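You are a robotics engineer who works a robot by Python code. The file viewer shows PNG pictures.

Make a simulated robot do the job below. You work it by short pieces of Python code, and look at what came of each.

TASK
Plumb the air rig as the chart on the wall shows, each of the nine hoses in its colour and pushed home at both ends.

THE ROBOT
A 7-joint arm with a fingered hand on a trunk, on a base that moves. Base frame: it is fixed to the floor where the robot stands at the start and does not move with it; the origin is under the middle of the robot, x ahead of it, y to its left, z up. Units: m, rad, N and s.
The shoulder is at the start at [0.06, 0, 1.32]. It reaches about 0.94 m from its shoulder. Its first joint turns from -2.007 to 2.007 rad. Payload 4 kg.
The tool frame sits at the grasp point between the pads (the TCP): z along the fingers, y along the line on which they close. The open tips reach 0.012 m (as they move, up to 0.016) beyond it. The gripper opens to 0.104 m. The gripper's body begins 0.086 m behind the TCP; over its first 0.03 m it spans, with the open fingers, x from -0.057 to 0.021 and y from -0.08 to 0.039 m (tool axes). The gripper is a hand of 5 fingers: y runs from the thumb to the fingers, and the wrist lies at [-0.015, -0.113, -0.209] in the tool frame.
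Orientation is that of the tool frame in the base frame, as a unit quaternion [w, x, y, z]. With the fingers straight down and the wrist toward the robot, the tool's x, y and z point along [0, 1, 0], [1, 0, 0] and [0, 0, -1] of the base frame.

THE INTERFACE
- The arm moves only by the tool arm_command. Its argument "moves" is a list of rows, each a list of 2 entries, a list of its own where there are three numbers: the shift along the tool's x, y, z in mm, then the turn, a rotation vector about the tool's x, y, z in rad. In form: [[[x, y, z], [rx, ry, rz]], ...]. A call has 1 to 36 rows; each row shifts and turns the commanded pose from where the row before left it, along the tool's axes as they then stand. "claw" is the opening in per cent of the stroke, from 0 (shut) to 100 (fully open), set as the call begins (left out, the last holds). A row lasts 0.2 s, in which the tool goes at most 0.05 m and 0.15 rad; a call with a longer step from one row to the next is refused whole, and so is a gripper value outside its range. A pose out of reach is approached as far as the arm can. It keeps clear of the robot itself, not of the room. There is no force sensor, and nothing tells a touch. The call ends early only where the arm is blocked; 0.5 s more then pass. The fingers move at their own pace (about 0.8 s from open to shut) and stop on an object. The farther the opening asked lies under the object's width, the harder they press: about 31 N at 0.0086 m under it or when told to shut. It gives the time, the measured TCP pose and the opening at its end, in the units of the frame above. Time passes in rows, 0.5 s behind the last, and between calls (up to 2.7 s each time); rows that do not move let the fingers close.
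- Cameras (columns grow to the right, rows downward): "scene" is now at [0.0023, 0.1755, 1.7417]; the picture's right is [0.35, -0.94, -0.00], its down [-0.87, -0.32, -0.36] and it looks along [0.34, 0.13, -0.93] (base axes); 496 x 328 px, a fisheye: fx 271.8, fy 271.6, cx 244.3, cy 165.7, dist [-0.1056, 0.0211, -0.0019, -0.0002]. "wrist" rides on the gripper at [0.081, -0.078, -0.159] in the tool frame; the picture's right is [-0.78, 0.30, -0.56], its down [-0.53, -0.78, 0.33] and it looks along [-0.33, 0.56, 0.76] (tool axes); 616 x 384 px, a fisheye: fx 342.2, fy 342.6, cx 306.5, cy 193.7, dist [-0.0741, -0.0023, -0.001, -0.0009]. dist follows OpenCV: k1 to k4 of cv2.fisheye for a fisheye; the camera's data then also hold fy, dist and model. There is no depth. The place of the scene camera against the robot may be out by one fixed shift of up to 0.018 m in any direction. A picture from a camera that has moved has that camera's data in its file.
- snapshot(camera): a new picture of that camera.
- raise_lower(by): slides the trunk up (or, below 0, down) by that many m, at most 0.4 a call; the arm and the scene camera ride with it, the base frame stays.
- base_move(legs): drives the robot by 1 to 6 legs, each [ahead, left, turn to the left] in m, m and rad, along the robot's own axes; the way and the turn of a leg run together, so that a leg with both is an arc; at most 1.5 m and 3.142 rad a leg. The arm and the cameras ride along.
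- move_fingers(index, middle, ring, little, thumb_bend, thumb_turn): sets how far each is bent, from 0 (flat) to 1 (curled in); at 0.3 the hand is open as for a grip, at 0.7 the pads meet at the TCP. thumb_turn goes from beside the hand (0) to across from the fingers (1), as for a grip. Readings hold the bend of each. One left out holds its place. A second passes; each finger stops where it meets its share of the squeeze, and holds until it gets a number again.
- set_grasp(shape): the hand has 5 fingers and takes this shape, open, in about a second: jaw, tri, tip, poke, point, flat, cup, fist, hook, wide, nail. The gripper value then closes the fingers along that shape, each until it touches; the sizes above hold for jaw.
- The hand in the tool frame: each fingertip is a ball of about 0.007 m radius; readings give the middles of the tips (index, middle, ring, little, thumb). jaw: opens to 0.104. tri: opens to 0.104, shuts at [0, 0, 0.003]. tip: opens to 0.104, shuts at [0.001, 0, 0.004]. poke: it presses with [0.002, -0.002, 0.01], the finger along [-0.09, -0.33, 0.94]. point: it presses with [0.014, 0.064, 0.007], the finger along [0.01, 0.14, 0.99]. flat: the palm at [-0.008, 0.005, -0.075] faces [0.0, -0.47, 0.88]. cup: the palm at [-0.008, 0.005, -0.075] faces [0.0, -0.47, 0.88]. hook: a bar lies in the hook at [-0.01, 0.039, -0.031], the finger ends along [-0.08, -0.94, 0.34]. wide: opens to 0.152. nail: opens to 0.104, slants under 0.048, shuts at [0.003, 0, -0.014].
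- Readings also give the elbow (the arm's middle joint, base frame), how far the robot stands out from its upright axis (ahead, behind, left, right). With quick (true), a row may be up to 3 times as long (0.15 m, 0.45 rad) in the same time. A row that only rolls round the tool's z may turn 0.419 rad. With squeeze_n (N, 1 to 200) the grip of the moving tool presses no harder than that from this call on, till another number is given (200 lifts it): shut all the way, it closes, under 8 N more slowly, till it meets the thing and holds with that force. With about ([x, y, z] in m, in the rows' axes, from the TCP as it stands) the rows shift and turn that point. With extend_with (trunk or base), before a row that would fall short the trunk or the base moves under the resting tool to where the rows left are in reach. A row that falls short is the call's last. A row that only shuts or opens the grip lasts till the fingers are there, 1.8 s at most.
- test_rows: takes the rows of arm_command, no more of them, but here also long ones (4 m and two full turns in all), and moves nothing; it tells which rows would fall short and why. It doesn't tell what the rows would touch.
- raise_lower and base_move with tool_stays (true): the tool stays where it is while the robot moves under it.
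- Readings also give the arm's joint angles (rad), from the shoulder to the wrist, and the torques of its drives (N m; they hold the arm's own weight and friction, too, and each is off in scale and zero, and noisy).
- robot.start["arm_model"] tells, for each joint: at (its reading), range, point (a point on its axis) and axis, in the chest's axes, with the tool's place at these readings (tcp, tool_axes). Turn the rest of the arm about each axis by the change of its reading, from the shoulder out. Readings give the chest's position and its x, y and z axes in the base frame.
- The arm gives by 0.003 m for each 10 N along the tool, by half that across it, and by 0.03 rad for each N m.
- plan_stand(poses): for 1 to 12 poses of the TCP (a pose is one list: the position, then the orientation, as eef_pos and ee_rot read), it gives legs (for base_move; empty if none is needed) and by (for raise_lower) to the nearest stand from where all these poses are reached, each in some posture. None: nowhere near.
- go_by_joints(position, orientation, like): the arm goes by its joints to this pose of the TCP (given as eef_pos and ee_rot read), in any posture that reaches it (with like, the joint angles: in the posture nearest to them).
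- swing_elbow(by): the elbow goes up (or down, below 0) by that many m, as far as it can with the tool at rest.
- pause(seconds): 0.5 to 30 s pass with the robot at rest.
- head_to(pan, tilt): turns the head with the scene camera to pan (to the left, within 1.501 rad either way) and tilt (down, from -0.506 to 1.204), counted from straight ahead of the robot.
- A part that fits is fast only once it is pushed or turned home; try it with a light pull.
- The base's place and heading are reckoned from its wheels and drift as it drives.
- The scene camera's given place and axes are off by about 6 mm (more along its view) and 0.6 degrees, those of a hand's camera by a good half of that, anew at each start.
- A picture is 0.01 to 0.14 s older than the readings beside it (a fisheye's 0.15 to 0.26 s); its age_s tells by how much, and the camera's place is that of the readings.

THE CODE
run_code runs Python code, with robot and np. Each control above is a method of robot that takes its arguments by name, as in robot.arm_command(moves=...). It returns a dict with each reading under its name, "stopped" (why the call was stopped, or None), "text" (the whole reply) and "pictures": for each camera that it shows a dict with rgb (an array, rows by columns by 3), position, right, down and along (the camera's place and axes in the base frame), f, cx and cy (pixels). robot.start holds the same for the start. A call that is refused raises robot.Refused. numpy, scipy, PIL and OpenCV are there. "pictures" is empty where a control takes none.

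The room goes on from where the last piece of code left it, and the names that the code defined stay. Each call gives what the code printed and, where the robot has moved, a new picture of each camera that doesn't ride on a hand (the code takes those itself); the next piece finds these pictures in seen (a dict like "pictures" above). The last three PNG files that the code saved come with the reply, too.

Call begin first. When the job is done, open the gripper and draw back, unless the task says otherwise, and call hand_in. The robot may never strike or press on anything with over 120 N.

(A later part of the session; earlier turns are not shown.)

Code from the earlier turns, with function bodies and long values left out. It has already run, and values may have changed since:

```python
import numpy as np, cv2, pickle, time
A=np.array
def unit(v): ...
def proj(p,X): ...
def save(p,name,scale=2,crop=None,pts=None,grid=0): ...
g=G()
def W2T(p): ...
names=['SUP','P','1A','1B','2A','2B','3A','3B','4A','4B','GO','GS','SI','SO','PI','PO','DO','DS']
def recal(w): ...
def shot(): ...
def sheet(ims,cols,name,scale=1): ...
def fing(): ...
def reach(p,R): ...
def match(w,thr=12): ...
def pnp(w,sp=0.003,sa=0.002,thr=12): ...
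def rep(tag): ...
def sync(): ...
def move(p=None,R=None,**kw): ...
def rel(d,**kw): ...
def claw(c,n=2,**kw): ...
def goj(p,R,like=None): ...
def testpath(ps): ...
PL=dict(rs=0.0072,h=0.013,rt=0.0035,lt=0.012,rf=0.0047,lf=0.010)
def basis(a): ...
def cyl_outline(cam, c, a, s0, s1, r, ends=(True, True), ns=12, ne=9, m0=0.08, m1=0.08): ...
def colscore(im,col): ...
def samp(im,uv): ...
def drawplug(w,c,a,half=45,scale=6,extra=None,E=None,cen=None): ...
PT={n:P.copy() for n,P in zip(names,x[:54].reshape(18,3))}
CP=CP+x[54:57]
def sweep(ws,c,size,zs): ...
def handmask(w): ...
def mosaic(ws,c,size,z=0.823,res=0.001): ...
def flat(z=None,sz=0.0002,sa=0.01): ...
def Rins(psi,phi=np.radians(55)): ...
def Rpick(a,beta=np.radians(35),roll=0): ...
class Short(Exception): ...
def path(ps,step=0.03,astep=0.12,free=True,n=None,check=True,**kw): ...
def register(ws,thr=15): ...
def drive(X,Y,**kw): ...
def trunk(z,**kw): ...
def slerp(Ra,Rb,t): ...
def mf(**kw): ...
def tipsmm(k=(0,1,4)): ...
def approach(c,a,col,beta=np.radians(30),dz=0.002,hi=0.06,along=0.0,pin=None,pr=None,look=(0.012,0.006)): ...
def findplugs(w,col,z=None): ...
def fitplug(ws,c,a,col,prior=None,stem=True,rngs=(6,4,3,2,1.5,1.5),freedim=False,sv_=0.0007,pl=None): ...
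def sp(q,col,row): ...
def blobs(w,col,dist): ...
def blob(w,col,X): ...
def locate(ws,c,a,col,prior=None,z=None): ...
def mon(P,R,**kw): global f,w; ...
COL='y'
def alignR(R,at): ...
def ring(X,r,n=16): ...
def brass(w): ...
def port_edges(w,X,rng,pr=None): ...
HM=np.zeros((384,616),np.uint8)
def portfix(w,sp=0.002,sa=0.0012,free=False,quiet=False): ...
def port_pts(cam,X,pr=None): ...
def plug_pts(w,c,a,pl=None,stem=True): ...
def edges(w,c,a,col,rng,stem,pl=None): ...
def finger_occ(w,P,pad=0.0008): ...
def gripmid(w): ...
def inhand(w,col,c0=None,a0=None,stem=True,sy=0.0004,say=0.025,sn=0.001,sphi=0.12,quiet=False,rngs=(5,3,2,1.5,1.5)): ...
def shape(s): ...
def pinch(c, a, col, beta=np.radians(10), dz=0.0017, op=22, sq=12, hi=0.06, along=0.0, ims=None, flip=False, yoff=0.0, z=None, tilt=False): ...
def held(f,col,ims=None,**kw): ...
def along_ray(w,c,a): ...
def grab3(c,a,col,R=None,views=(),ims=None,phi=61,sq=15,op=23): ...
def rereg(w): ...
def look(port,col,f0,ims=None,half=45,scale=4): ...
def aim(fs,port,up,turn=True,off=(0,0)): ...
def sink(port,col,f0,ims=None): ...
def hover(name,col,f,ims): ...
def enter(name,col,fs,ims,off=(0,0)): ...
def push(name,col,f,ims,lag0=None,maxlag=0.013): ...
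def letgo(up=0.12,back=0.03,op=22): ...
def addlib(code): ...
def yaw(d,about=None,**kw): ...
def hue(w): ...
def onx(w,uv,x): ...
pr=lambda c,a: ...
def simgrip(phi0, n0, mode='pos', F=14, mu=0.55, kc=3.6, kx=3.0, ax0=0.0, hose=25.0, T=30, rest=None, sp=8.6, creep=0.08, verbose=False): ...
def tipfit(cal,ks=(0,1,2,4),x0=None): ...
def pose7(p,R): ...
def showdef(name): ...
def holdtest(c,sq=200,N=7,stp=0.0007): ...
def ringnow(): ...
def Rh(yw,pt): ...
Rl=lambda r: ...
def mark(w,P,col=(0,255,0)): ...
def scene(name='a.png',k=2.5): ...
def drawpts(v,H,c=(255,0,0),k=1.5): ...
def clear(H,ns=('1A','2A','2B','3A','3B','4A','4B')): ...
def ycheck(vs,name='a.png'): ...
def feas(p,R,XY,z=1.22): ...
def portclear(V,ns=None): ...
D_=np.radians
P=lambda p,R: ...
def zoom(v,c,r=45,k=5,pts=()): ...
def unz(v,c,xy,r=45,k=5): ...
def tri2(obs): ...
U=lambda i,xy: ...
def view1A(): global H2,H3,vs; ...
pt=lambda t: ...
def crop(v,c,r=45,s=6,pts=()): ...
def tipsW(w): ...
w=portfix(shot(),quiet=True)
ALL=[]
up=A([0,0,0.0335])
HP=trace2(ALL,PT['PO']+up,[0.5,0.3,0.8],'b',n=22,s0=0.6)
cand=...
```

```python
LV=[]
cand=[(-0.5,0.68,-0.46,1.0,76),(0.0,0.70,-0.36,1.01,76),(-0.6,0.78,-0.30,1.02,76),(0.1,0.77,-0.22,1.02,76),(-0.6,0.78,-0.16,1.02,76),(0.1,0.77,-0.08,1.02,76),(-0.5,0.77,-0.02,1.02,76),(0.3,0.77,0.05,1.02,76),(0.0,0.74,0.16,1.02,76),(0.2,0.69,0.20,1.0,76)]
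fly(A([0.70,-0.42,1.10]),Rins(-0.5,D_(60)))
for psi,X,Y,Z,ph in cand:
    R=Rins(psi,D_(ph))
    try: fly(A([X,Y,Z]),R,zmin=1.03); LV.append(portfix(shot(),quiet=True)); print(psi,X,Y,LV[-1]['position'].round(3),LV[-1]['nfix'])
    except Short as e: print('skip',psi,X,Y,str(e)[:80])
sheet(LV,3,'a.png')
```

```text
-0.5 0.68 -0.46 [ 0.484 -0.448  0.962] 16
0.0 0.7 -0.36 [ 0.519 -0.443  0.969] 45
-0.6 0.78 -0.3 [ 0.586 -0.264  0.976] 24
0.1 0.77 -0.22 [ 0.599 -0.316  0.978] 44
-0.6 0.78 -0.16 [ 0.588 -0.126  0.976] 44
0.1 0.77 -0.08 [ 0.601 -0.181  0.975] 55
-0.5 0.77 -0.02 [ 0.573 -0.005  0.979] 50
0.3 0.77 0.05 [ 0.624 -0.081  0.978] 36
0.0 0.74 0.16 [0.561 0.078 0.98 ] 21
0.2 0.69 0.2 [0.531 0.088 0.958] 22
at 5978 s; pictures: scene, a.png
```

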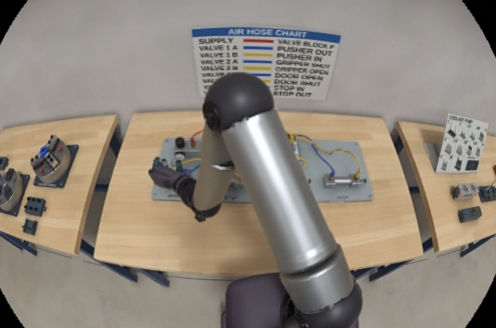

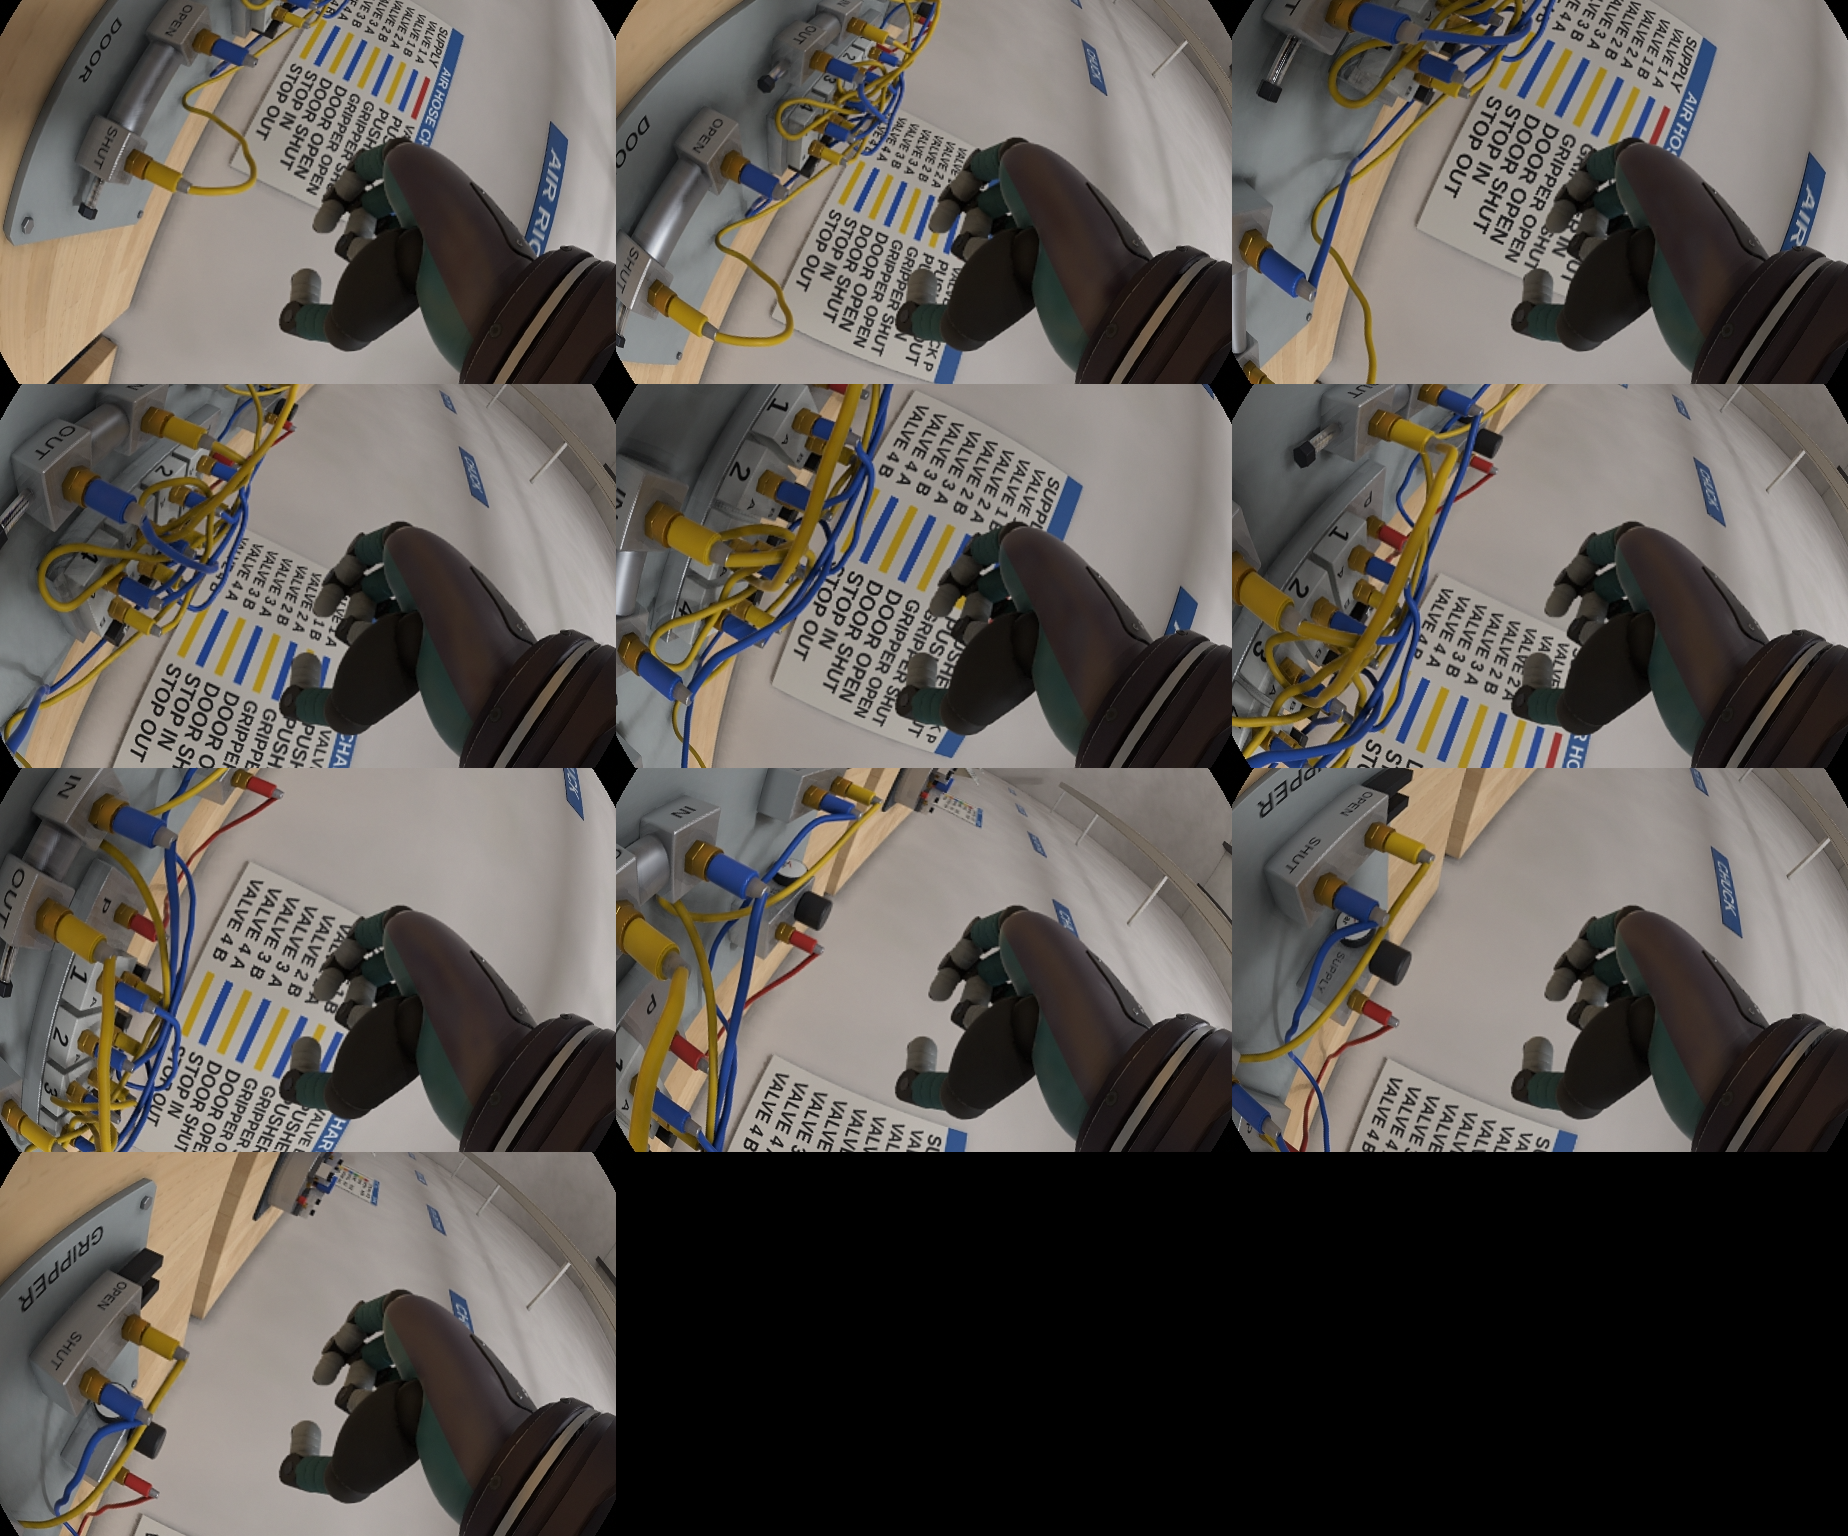

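```python
COLS={'SUP':'r','P':'r','1A':'b','2A':'b','3A':'b','4A':'b','PO':'b','GS':'b','DO':'b','SI':'b','1B':'y','2B':'y','3B':'y','4B':'y','PI':'y','GO':'y','DS':'y','SO':'y'}
def rect(w,n,res=0.0002,hw=0.016,lo=-0.016,hi=0.034):
    port=PT[n]; u=unit((w['position']-port)*[1,1,0]); l=np.cross([0,0,1.],u); zs=np.arange(hi,lo,-res); xs=np.arange(-hw,hw,res)
    Pp=port+u*0.0065+xs[None,:,None]*l+zs[:,None,None]*A([0,0,1.]); uv=proj(w,Pp.reshape(-1,3)).reshape(len(zs),len(xs),2).astype(np.float32)
    im=cv2.remap(w['rgb'],uv[...,0],uv[...,1],cv2.INTER_CUBIC); im=np.clip(im*1.45,0,255).astype(np.uint8); y0=int(hi/res); im[y0,:12]=(255,0,255); im[y0,-12:]=(255,0,255)
    try: gs,sb=gapscan(w,port,COLS[n],True)
    except Exception: gs=None
    cv2.putText(im,'%s %s'%(n,'-' if gs is None else '%.1f'%((gs-sb)*1000)),(2,14),0,.5,(255,255,255),1); return im
def vis(w,n):
    q=proj(w,A([PT[n]]))[0]; return 12<q[0]<600 and 12<q[1]<372 and np.hypot(q[0]-306,q[1]-194)<320 and (PT[n]-w['position'])@w['along']>0.03 and HM[int(q[1]),int(q[0])]==0
def table(ns,views,k=3):
    ims=[]
    for n in ns:
        ws=sorted([w for w in views if vis(w,n)],key=lambda w:np.linalg.norm(w['position']-PT[n]))[:k]; r=[rect(w,n) for w in ws]; ims+=r+[np.zeros((250,160,3),np.uint8)]*(k-len(r))
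    return ims
sheet(table(['SUP','P','GO','GS','SI','SO','PI','PO','DO','DS'],LV),9,'a.png'); sheet(table(['1A','1B','2A','2B','3A','3B','4A','4B'],LV,5),10,'b.png')
```

```text
at 5978 s; pictures: a.png, b.png
```

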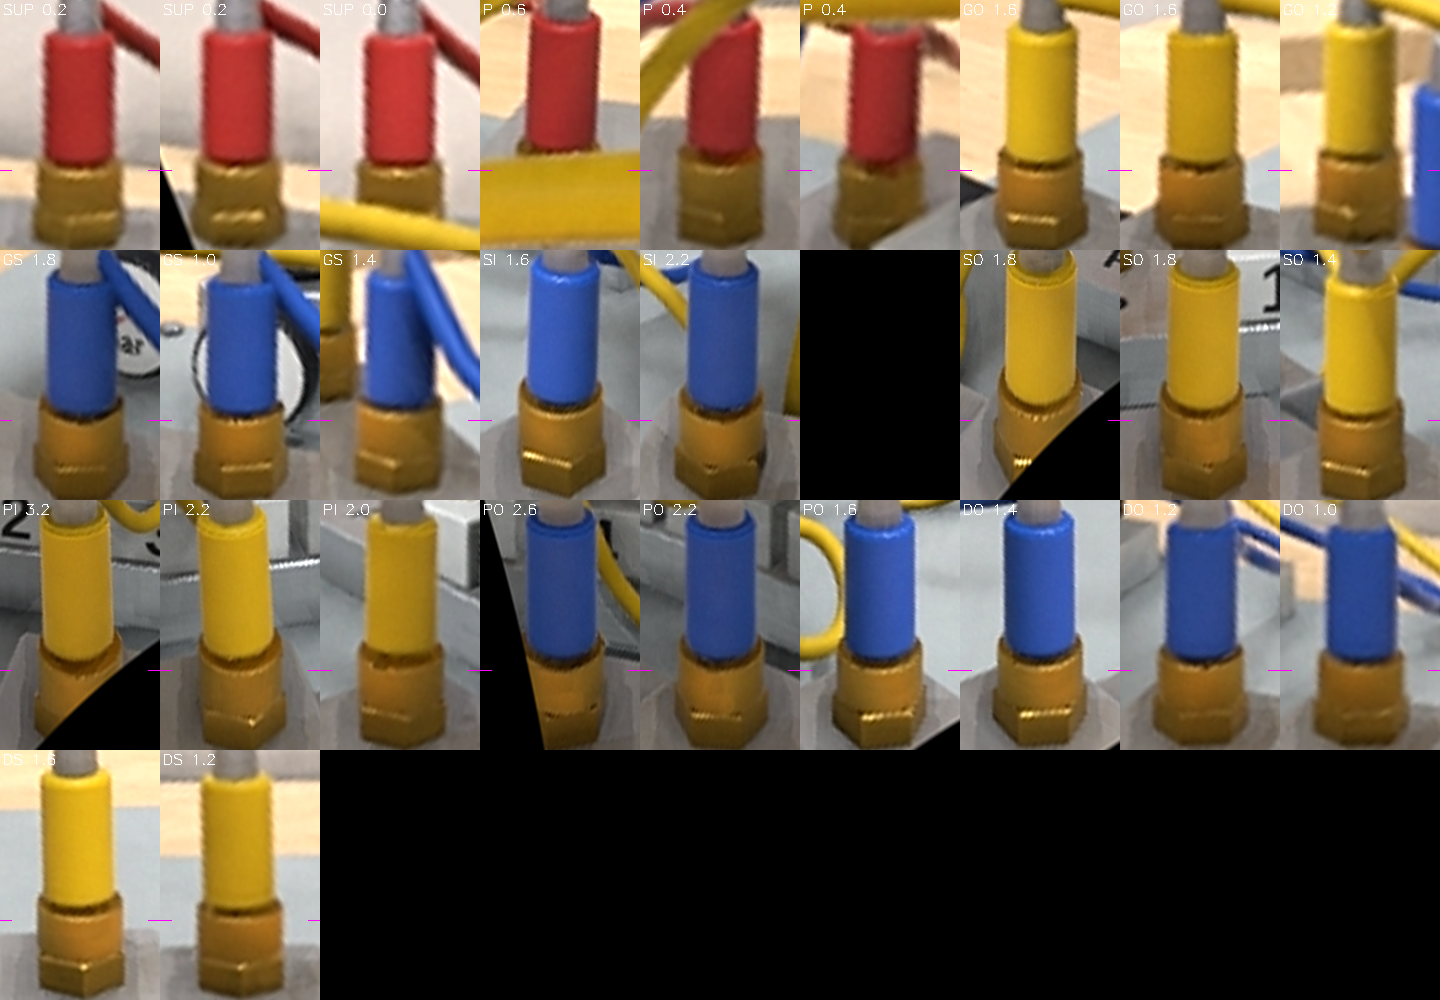

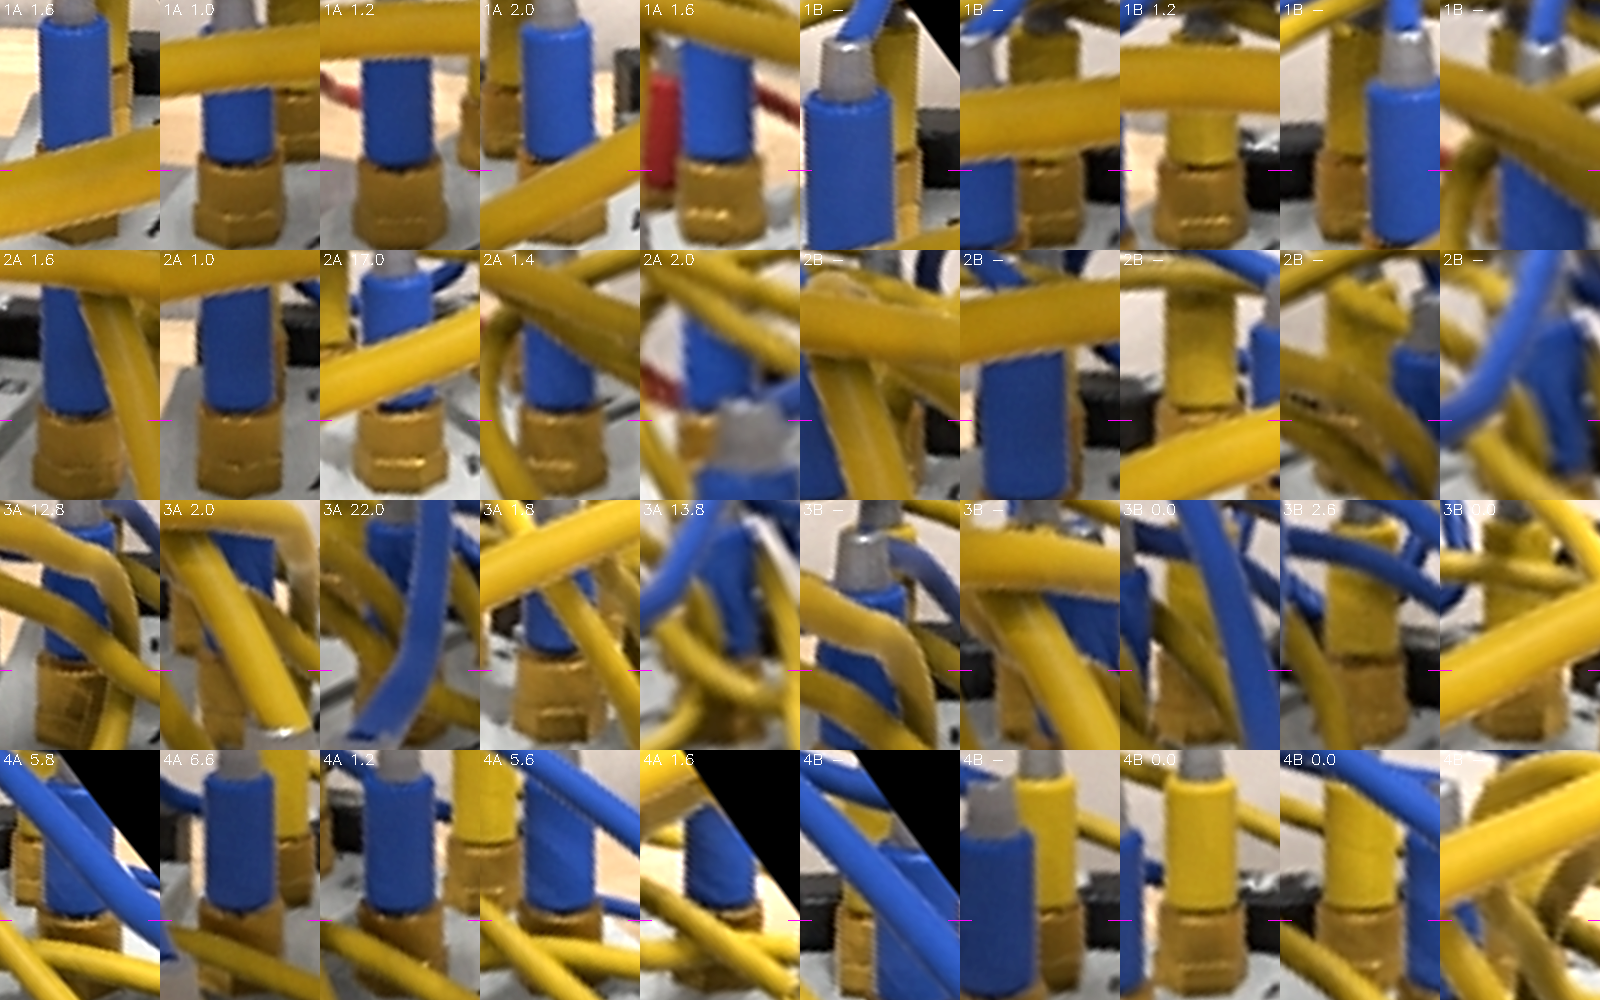

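```python
L2=[]
cand=[(0.1,0.70,0.20,1.0,88),(0.0,0.72,0.08,1.005,88),(-0.3,0.73,-0.02,1.01,88),(0.0,0.74,-0.05,1.01,88),(-0.4,0.74,-0.14,1.01,88),(0.0,0.74,-0.15,1.01,88),(0.3,0.75,-0.19,1.01,88),(0.6,0.76,-0.20,1.01,88),(0.0,0.70,-0.33,1.005,88),(-0.3,0.69,-0.42,1.0,88)]
for psi,X,Y,Z,ph in cand:
    R=Rins(psi,D_(ph)); p=A([X,Y,Z]); cam=p+R@CP; dmin=min(np.linalg.norm((cam-PT[n])[:2]) for n in names)
    if dmin<0.075: print('too near',psi,X,Y,cam.round(3)); continue
    ok,t=testpath([(A([g.cp[0],g.cp[1],max(g.cp[2],1.02)]),None),(A([X,Y,1.02]),R),(p,R)])
    if not ok: print('skip',psi,X,Y,t[:80]); continue
    fly(p,R,zmin=1.02); L2.append(portfix(shot(),quiet=True)); print(psi,X,Y,L2[-1]['position'].round(3),L2[-1]['nfix'],'elbow',W2T(g.last['elbow']).round(2) if 'elbow' in g.last else '')
sheet(table(['SUP','P','GO','GS','SI','SO','PI','PO','DO','DS'],L2),9,'a.png'); sheet(table(['1A','1B','2A','2B','3A','3B','4A','4B'],L2,5),10,'b.png')
```

```text
0.1 0.7 0.2 [0.545 0.101 0.922] 14 elbow [ 0.5  -0.    1.37]
0.0 0.72 0.08 [ 0.554 -0.002  0.924] 41 elbow [ 0.52 -0.05  1.38]
-0.3 0.73 -0.02 [ 0.547 -0.048  0.935] 52 elbow [ 0.53 -0.08  1.38]
0.0 0.74 -0.05 [ 0.573 -0.131  0.93 ] 47 elbow [ 0.54 -0.11  1.38]
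-0.4 0.74 -0.14 [ 0.556 -0.151  0.929] 41 elbow [ 0.54 -0.14  1.38]
0.0 0.74 -0.15 [ 0.574 -0.231  0.932] 44 elbow [ 0.55 -0.16  1.37]
0.3 0.75 -0.19 [ 0.613 -0.317  0.933] 45 elbow [ 0.55 -0.24  1.36]
too near 0.6 0.76 -0.2 [ 0.669 -0.361  0.932]
move err [3.5389 3.8906 2.1338] [-0.0023  0.0041  0.0025]
0.0 0.7 -0.33 [ 0.536 -0.409  0.929] 33 elbow [ 0.51 -0.35  1.37]
-0.3 0.69 -0.42 [ 0.505 -0.452  0.921] 17 elbow [ 0.49 -0.38  1.36]
at 5998 s; pictures: scene, a.png, b.png
```

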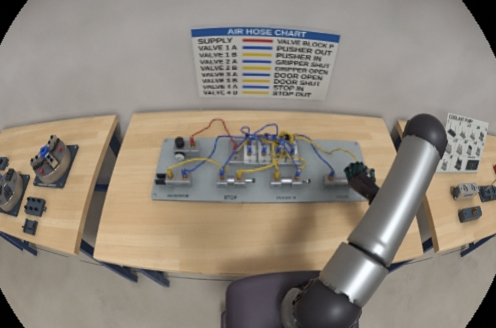

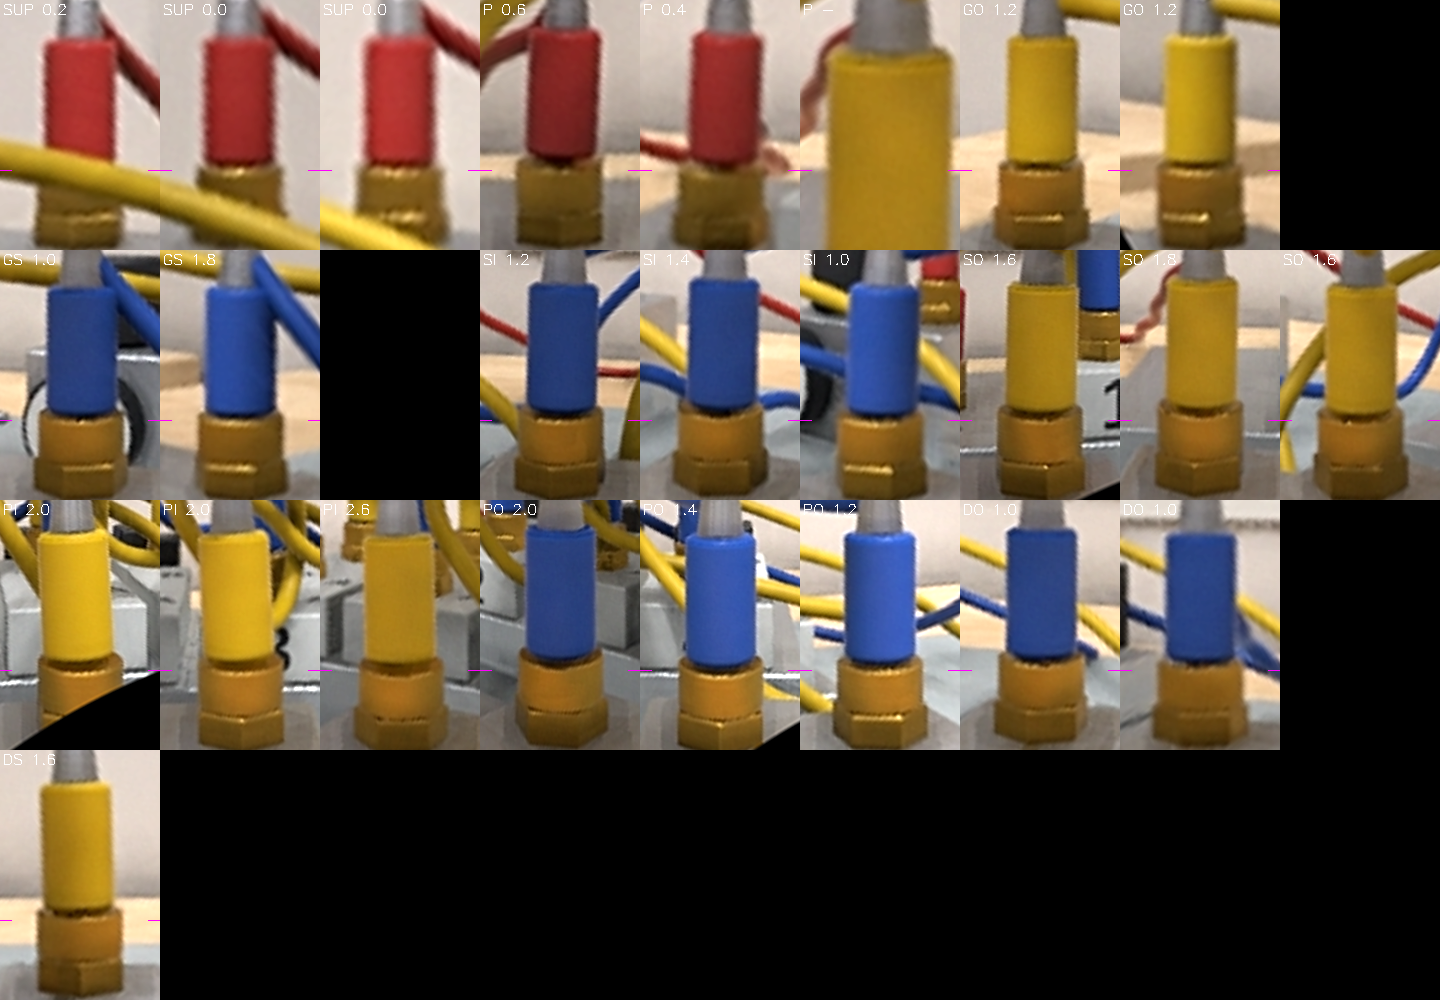

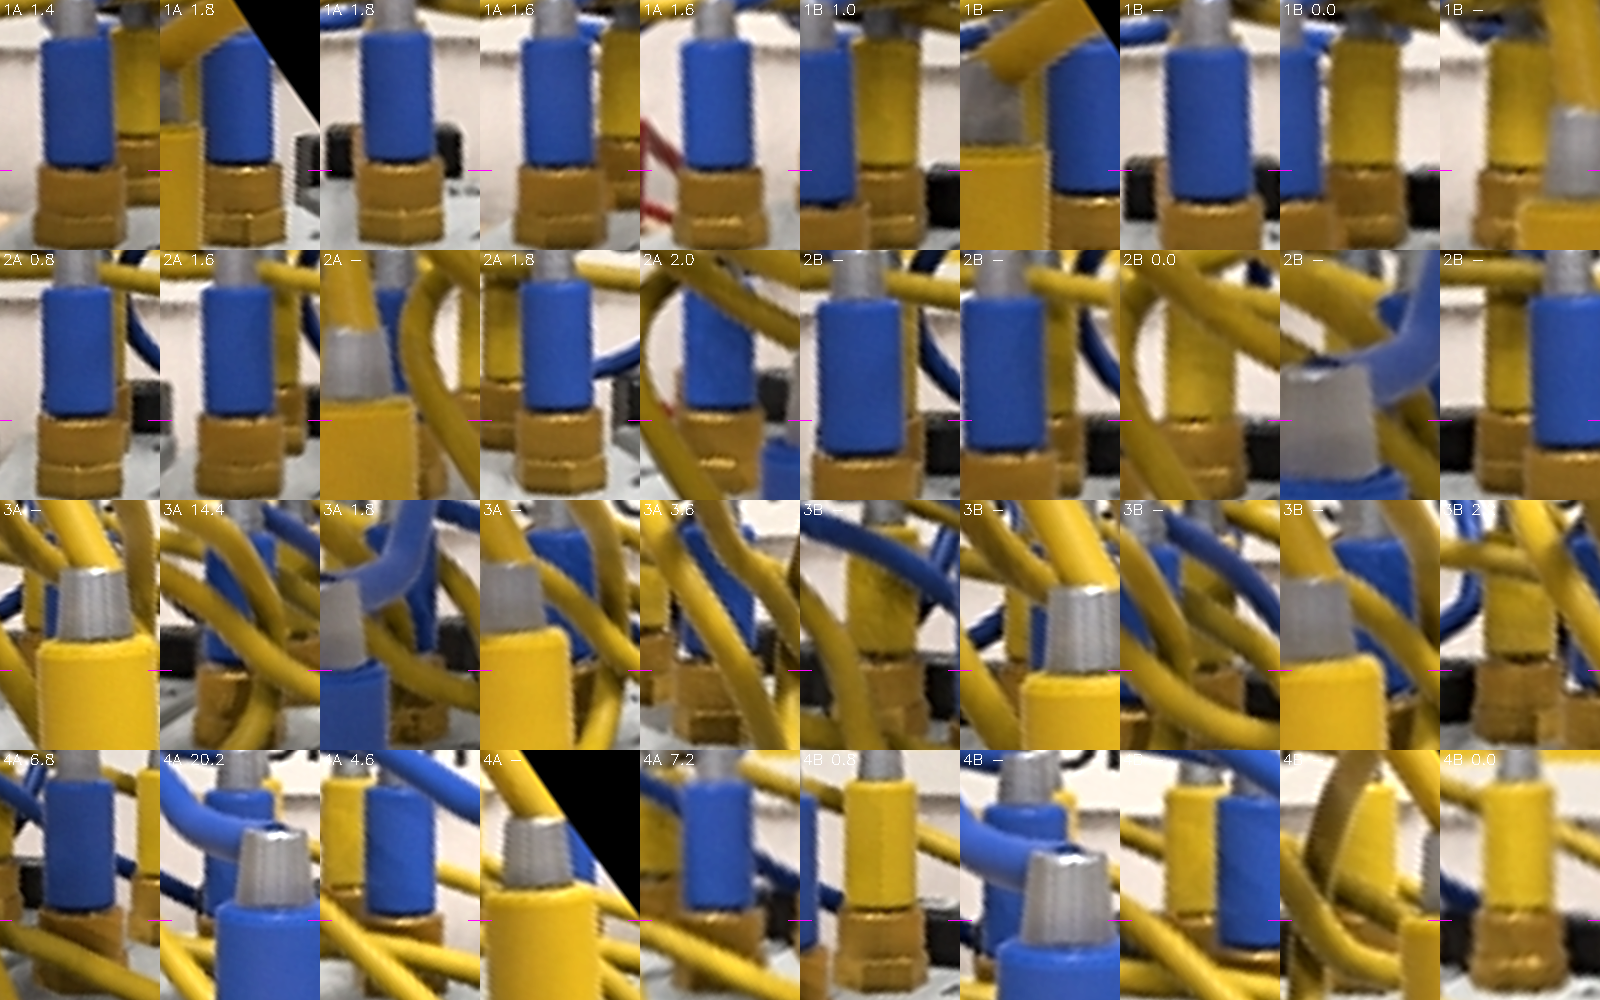

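```python
def big(n,views,k=6):
    ws=sorted([w for w in views if vis(w,n)],key=lambda w:np.linalg.norm(w['position']-PT[n]))[:k]; return [rect(w,n,res=0.0001,hw=0.012,lo=-0.008,hi=0.034) for w in ws]
sheet(big('3A',L2,7)+big('3B',L2,7),7,'a.png'); sheet(big('3A',LV,7)+big('3B',LV,7),7,'b.png'); print(g.p,g.cp)
```

```text
[ 0.6887 -0.4238  0.9994] [ 0.689  -0.4235  0.9996]
at 5998 s; pictures: a.png, b.png
```

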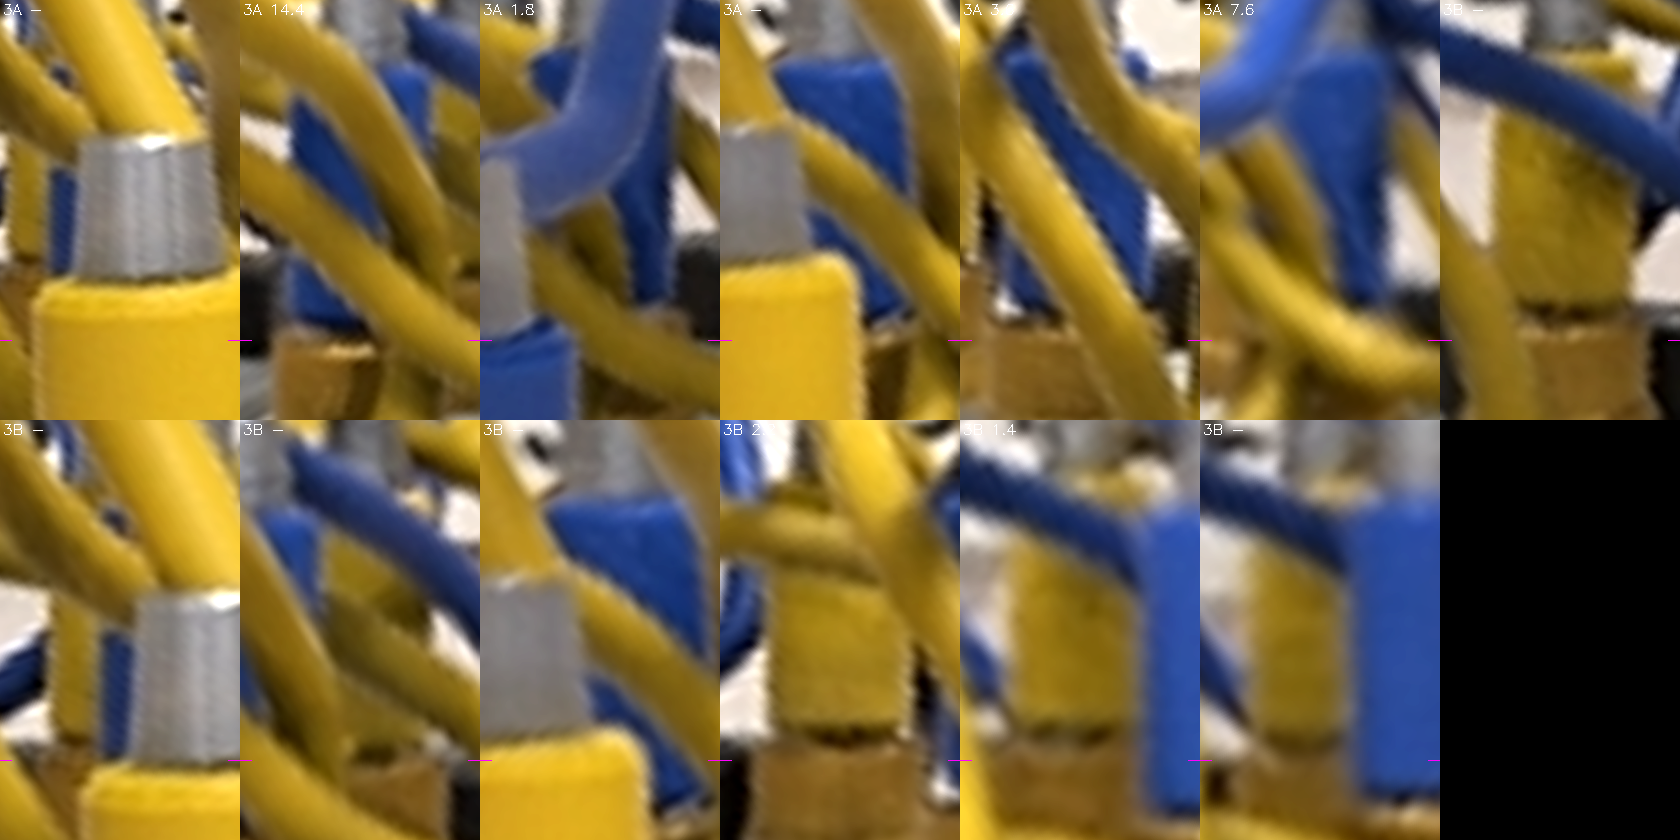

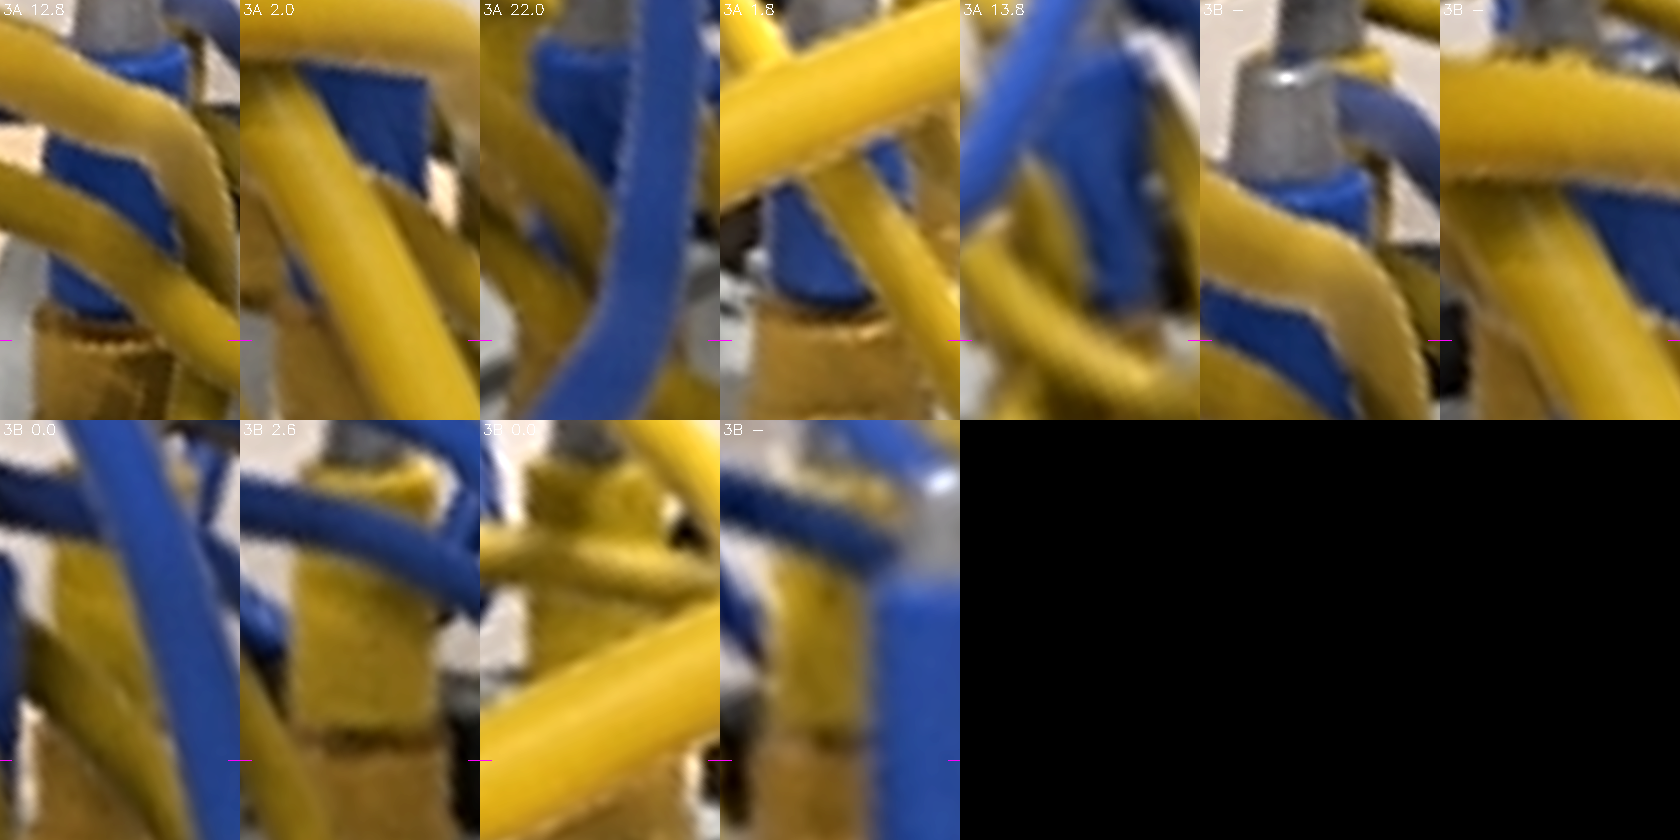

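```python
pick={'1A':(0,2,3),'2A':(0,1,3),'1B':(0,3),'2B':(2,4),'4A':(0,2),'4B':(0,4)}
ims=[]
for n,ks in pick.items():
    b=big(n,L2,7); ims+=[b[k] for k in ks]
sheet(ims,7,'a.png')
pick={'SUP':(1,),'P':(0,),'GO':(0,),'GS':(0,),'SI':(0,1),'SO':(0,1),'PI':(0,1),'PO':(0,1),'DO':(0,),'DS':(0,)}
ims=[]
for n,ks in pick.items():
    b=big(n,L2,7); ims+=[b[k] for k in ks]
sheet(ims,7,'b.png'); print(PL)
```

```text
{'rs': 0.007, 'h': 0.013, 'rt': 0.0035, 'lt': 0.0123, 'rf': 0.0047, 'lf': 0.01, 'ch': 0.0013, 'ct': 0.0012, 'rb': 0.0055}
at 5998 s; pictures: a.png, b.png
```

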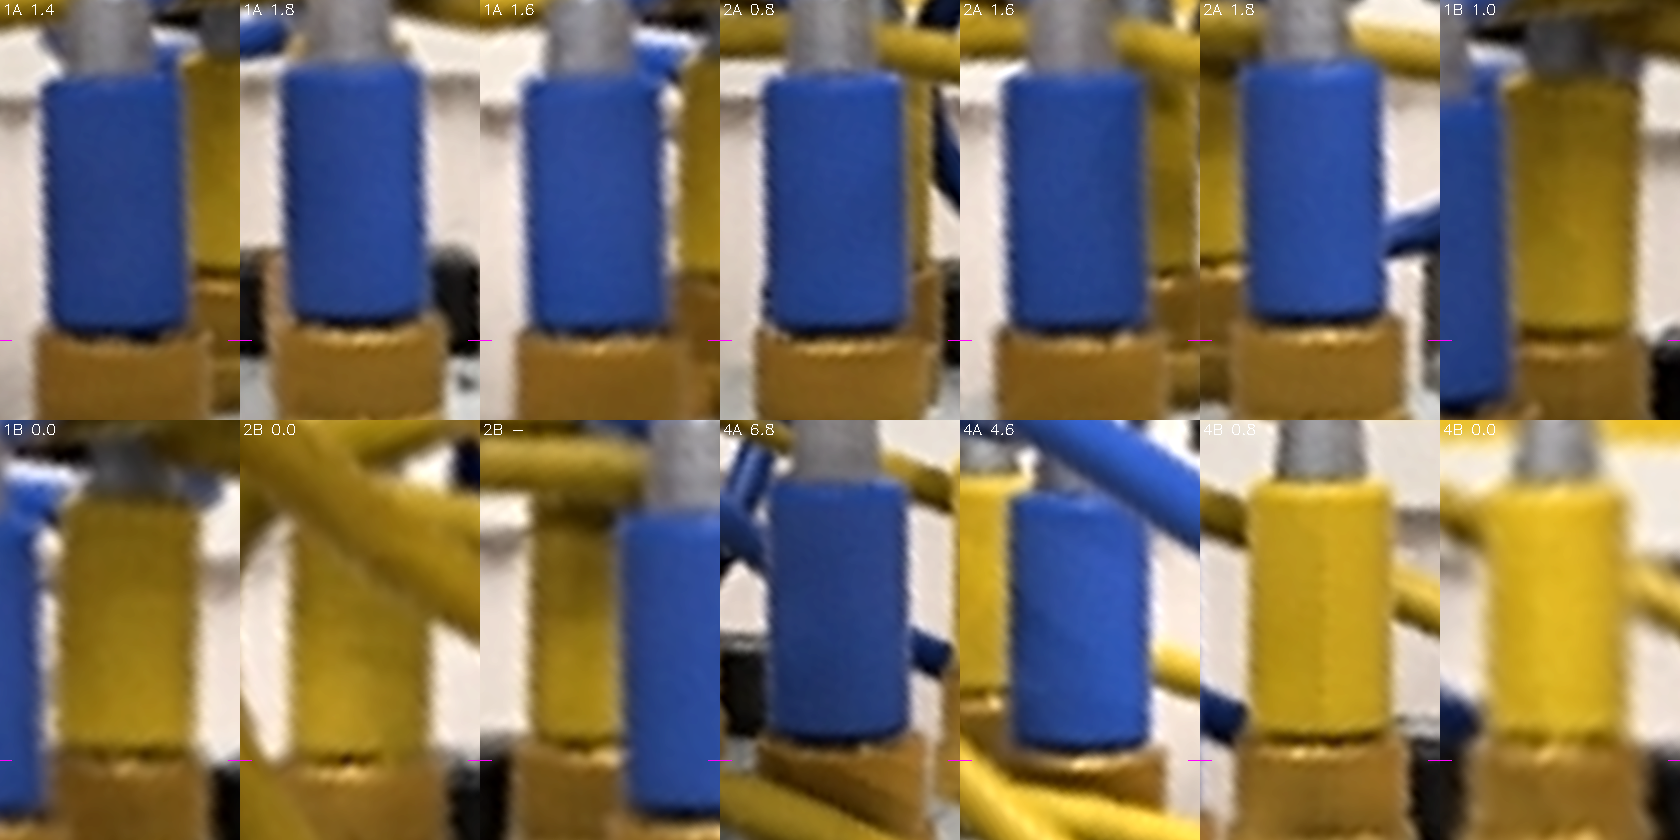

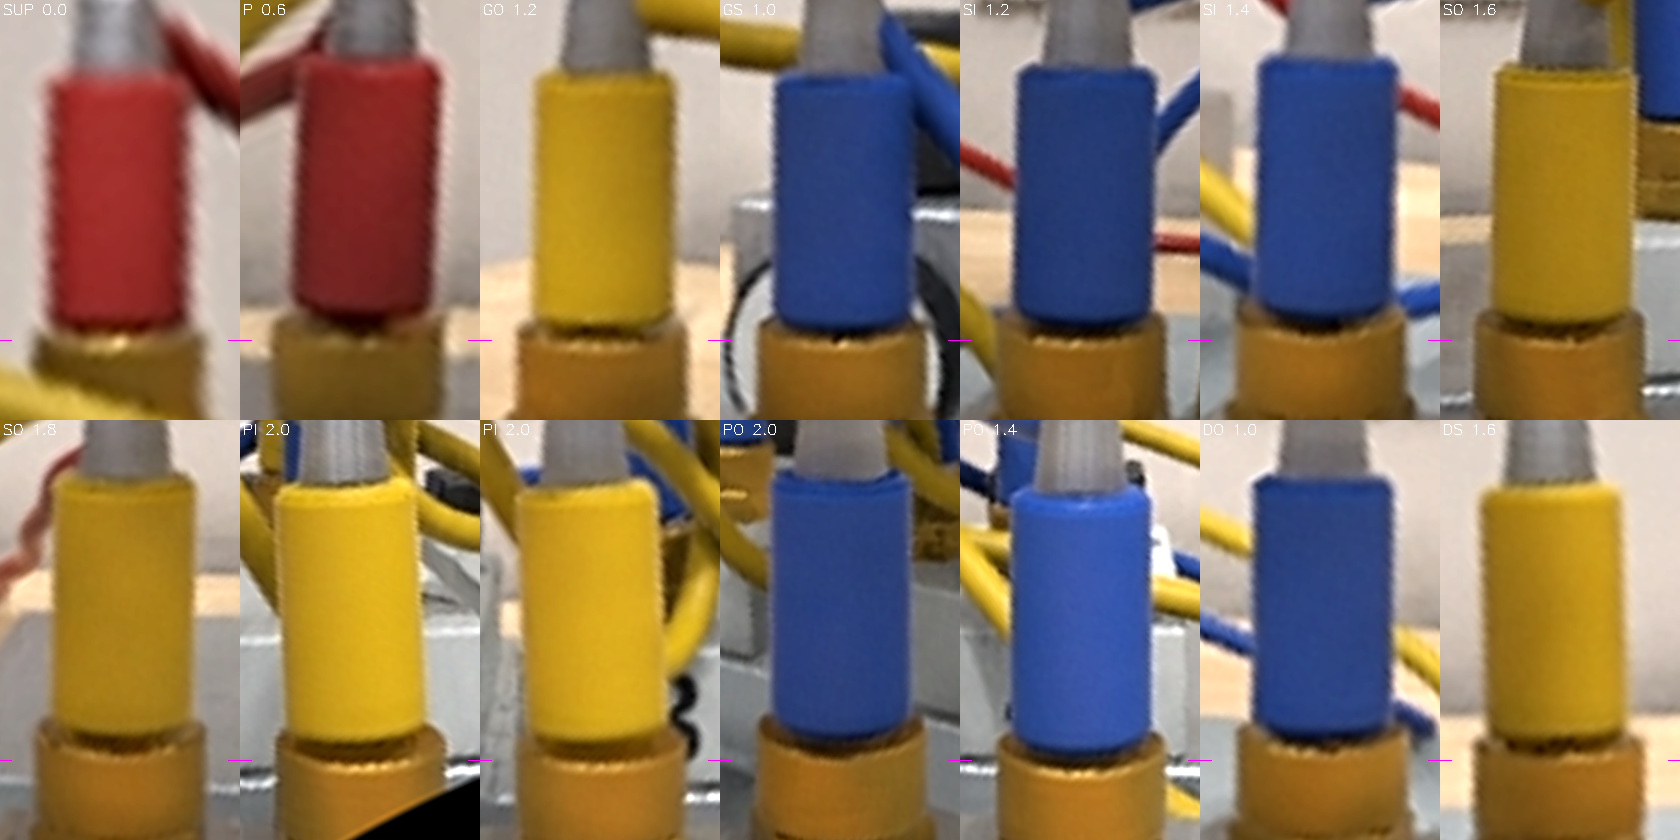

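```python
HD=trace2(ALL+LV[:3]+L2[-2:],PT['DO']+up,[1,0.2,0],'b',n=18,s0=0.6); HS=trace2(ALL+LV[:3]+L2[-2:],PT['DS']+up,[0.5,0,1],'y',n=26,s0=0.6)
print(HD[::2].round(3).tolist()); print(HS[::2].round(3).tolist())
def camgo(cam,psi,ph):
    R=Rins(psi,D_(ph)); return A(cam)-R@CP,R
for cam,psi,ph in (((0.76,-0.31,0.965),0.7,80),((0.73,-0.295,0.96),0.5,80),((0.80,-0.32,0.96),0.9,80),((0.88,-0.33,0.955),1.3,80)):
    p,R=camgo(cam,psi,ph); print(p.round(3),'clear %.3f'%np.linalg.norm(np.vstack([HD,HS,HP])-cam,axis=1).min(),testpath([(A([g.cp[0],g.cp[1],1.08]),None),(A([p[0],p[1],1.08]),R),(p,R)])[1][:150])
```

```text
[[0.718, -0.354, 0.916], [0.714, -0.351, 0.894], [0.734, -0.353, 0.885], [0.752, -0.346, 0.898], [0.774, -0.336, 0.894], [0.794, -0.327, 0.886], [0.816, -0.321, 0.877], [0.837, -0.318, 0.867], [0.859, -0.316, 0.858], [0.881, -0.314, 0.85]]
[[0.717, -0.458, 0.916], [0.726, -0.45, 0.937], [0.739, -0.438, 0.952], [0.76, -0.427, 0.955], [0.78, -0.416, 0.947], [0.797, -0.404, 0.935], [0.812, -0.394, 0.92], [0.824, -0.388, 0.9], [0.835, -0.384, 0.88], [0.843, -0.384, 0.857], [0.857, -0.377, 0.839], [0.872, -0.36, 0.836], [0.879, -0.339, 0.847], [0.883, -0.32, 0.86]]
[ 0.842 -0.134  1.019] clear 0.074 every row is in reach
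[ 0.845 -0.139  1.014] clear 0.075 every row is in reach
[ 0.845 -0.131  1.014] clear 0.072 every row is in reach
[ 0.848 -0.139  1.009] clear 0.095 would fall short: row 2, 3 (row 2: joint 6 at its end (1 is at the shoulder); short by 0.006 m and 0.035 rad; the last pose is in reach with the trunk
at 5998 s; pictures: scene
```

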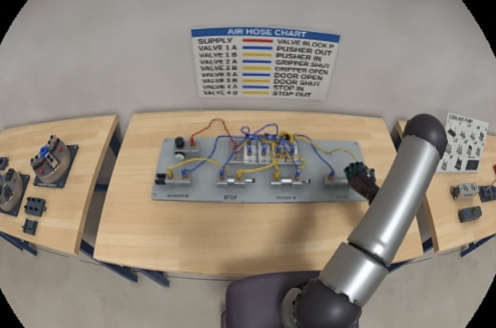

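```python
L3=[]
for cam,psi,ph in (((0.745,-0.295,0.945),0.55,86),((0.775,-0.305,0.945),0.75,86),((0.82,-0.315,0.94),0.95,87),((0.85,-0.32,0.94),1.1,87)):
    p,R=camgo(cam,psi,ph); zt=1.08 if not L3 else 1.04
    way=[(A([g.cp[0],g.cp[1],zt]),None),(A([p[0],p[1],zt]),R),(p,R)]; ok,t=testpath(way)
    if not ok: print('skip',t[:100]); continue
    path(way[:2],step=0.03,check=False); path(way[2:],step=0.012,check=False); L3.append(portfix(shot(),quiet=True)); print(p.round(3),L3[-1]['position'].round(3),L3[-1]['nfix'])
sheet(L3,2,'b.png',1.4)
ims=[]
for n in ('3A','3B','4A','4B'): ims+=[rect(w,n,res=0.0001,hw=0.012,lo=-0.008,hi=0.034) for w in L3]
sheet(ims,2*len(L3),'a.png')
```

```text
[ 0.847 -0.137  1.017] [ 0.745 -0.298  0.944] 24
[ 0.843 -0.13   1.017] [ 0.774 -0.304  0.947] 25
[ 0.851 -0.131  1.015] [ 0.82  -0.315  0.939] 28
[ 0.853 -0.133  1.015] [ 0.85  -0.321  0.94 ] 36
at 6011 s; pictures: scene, b.png, a.png
```

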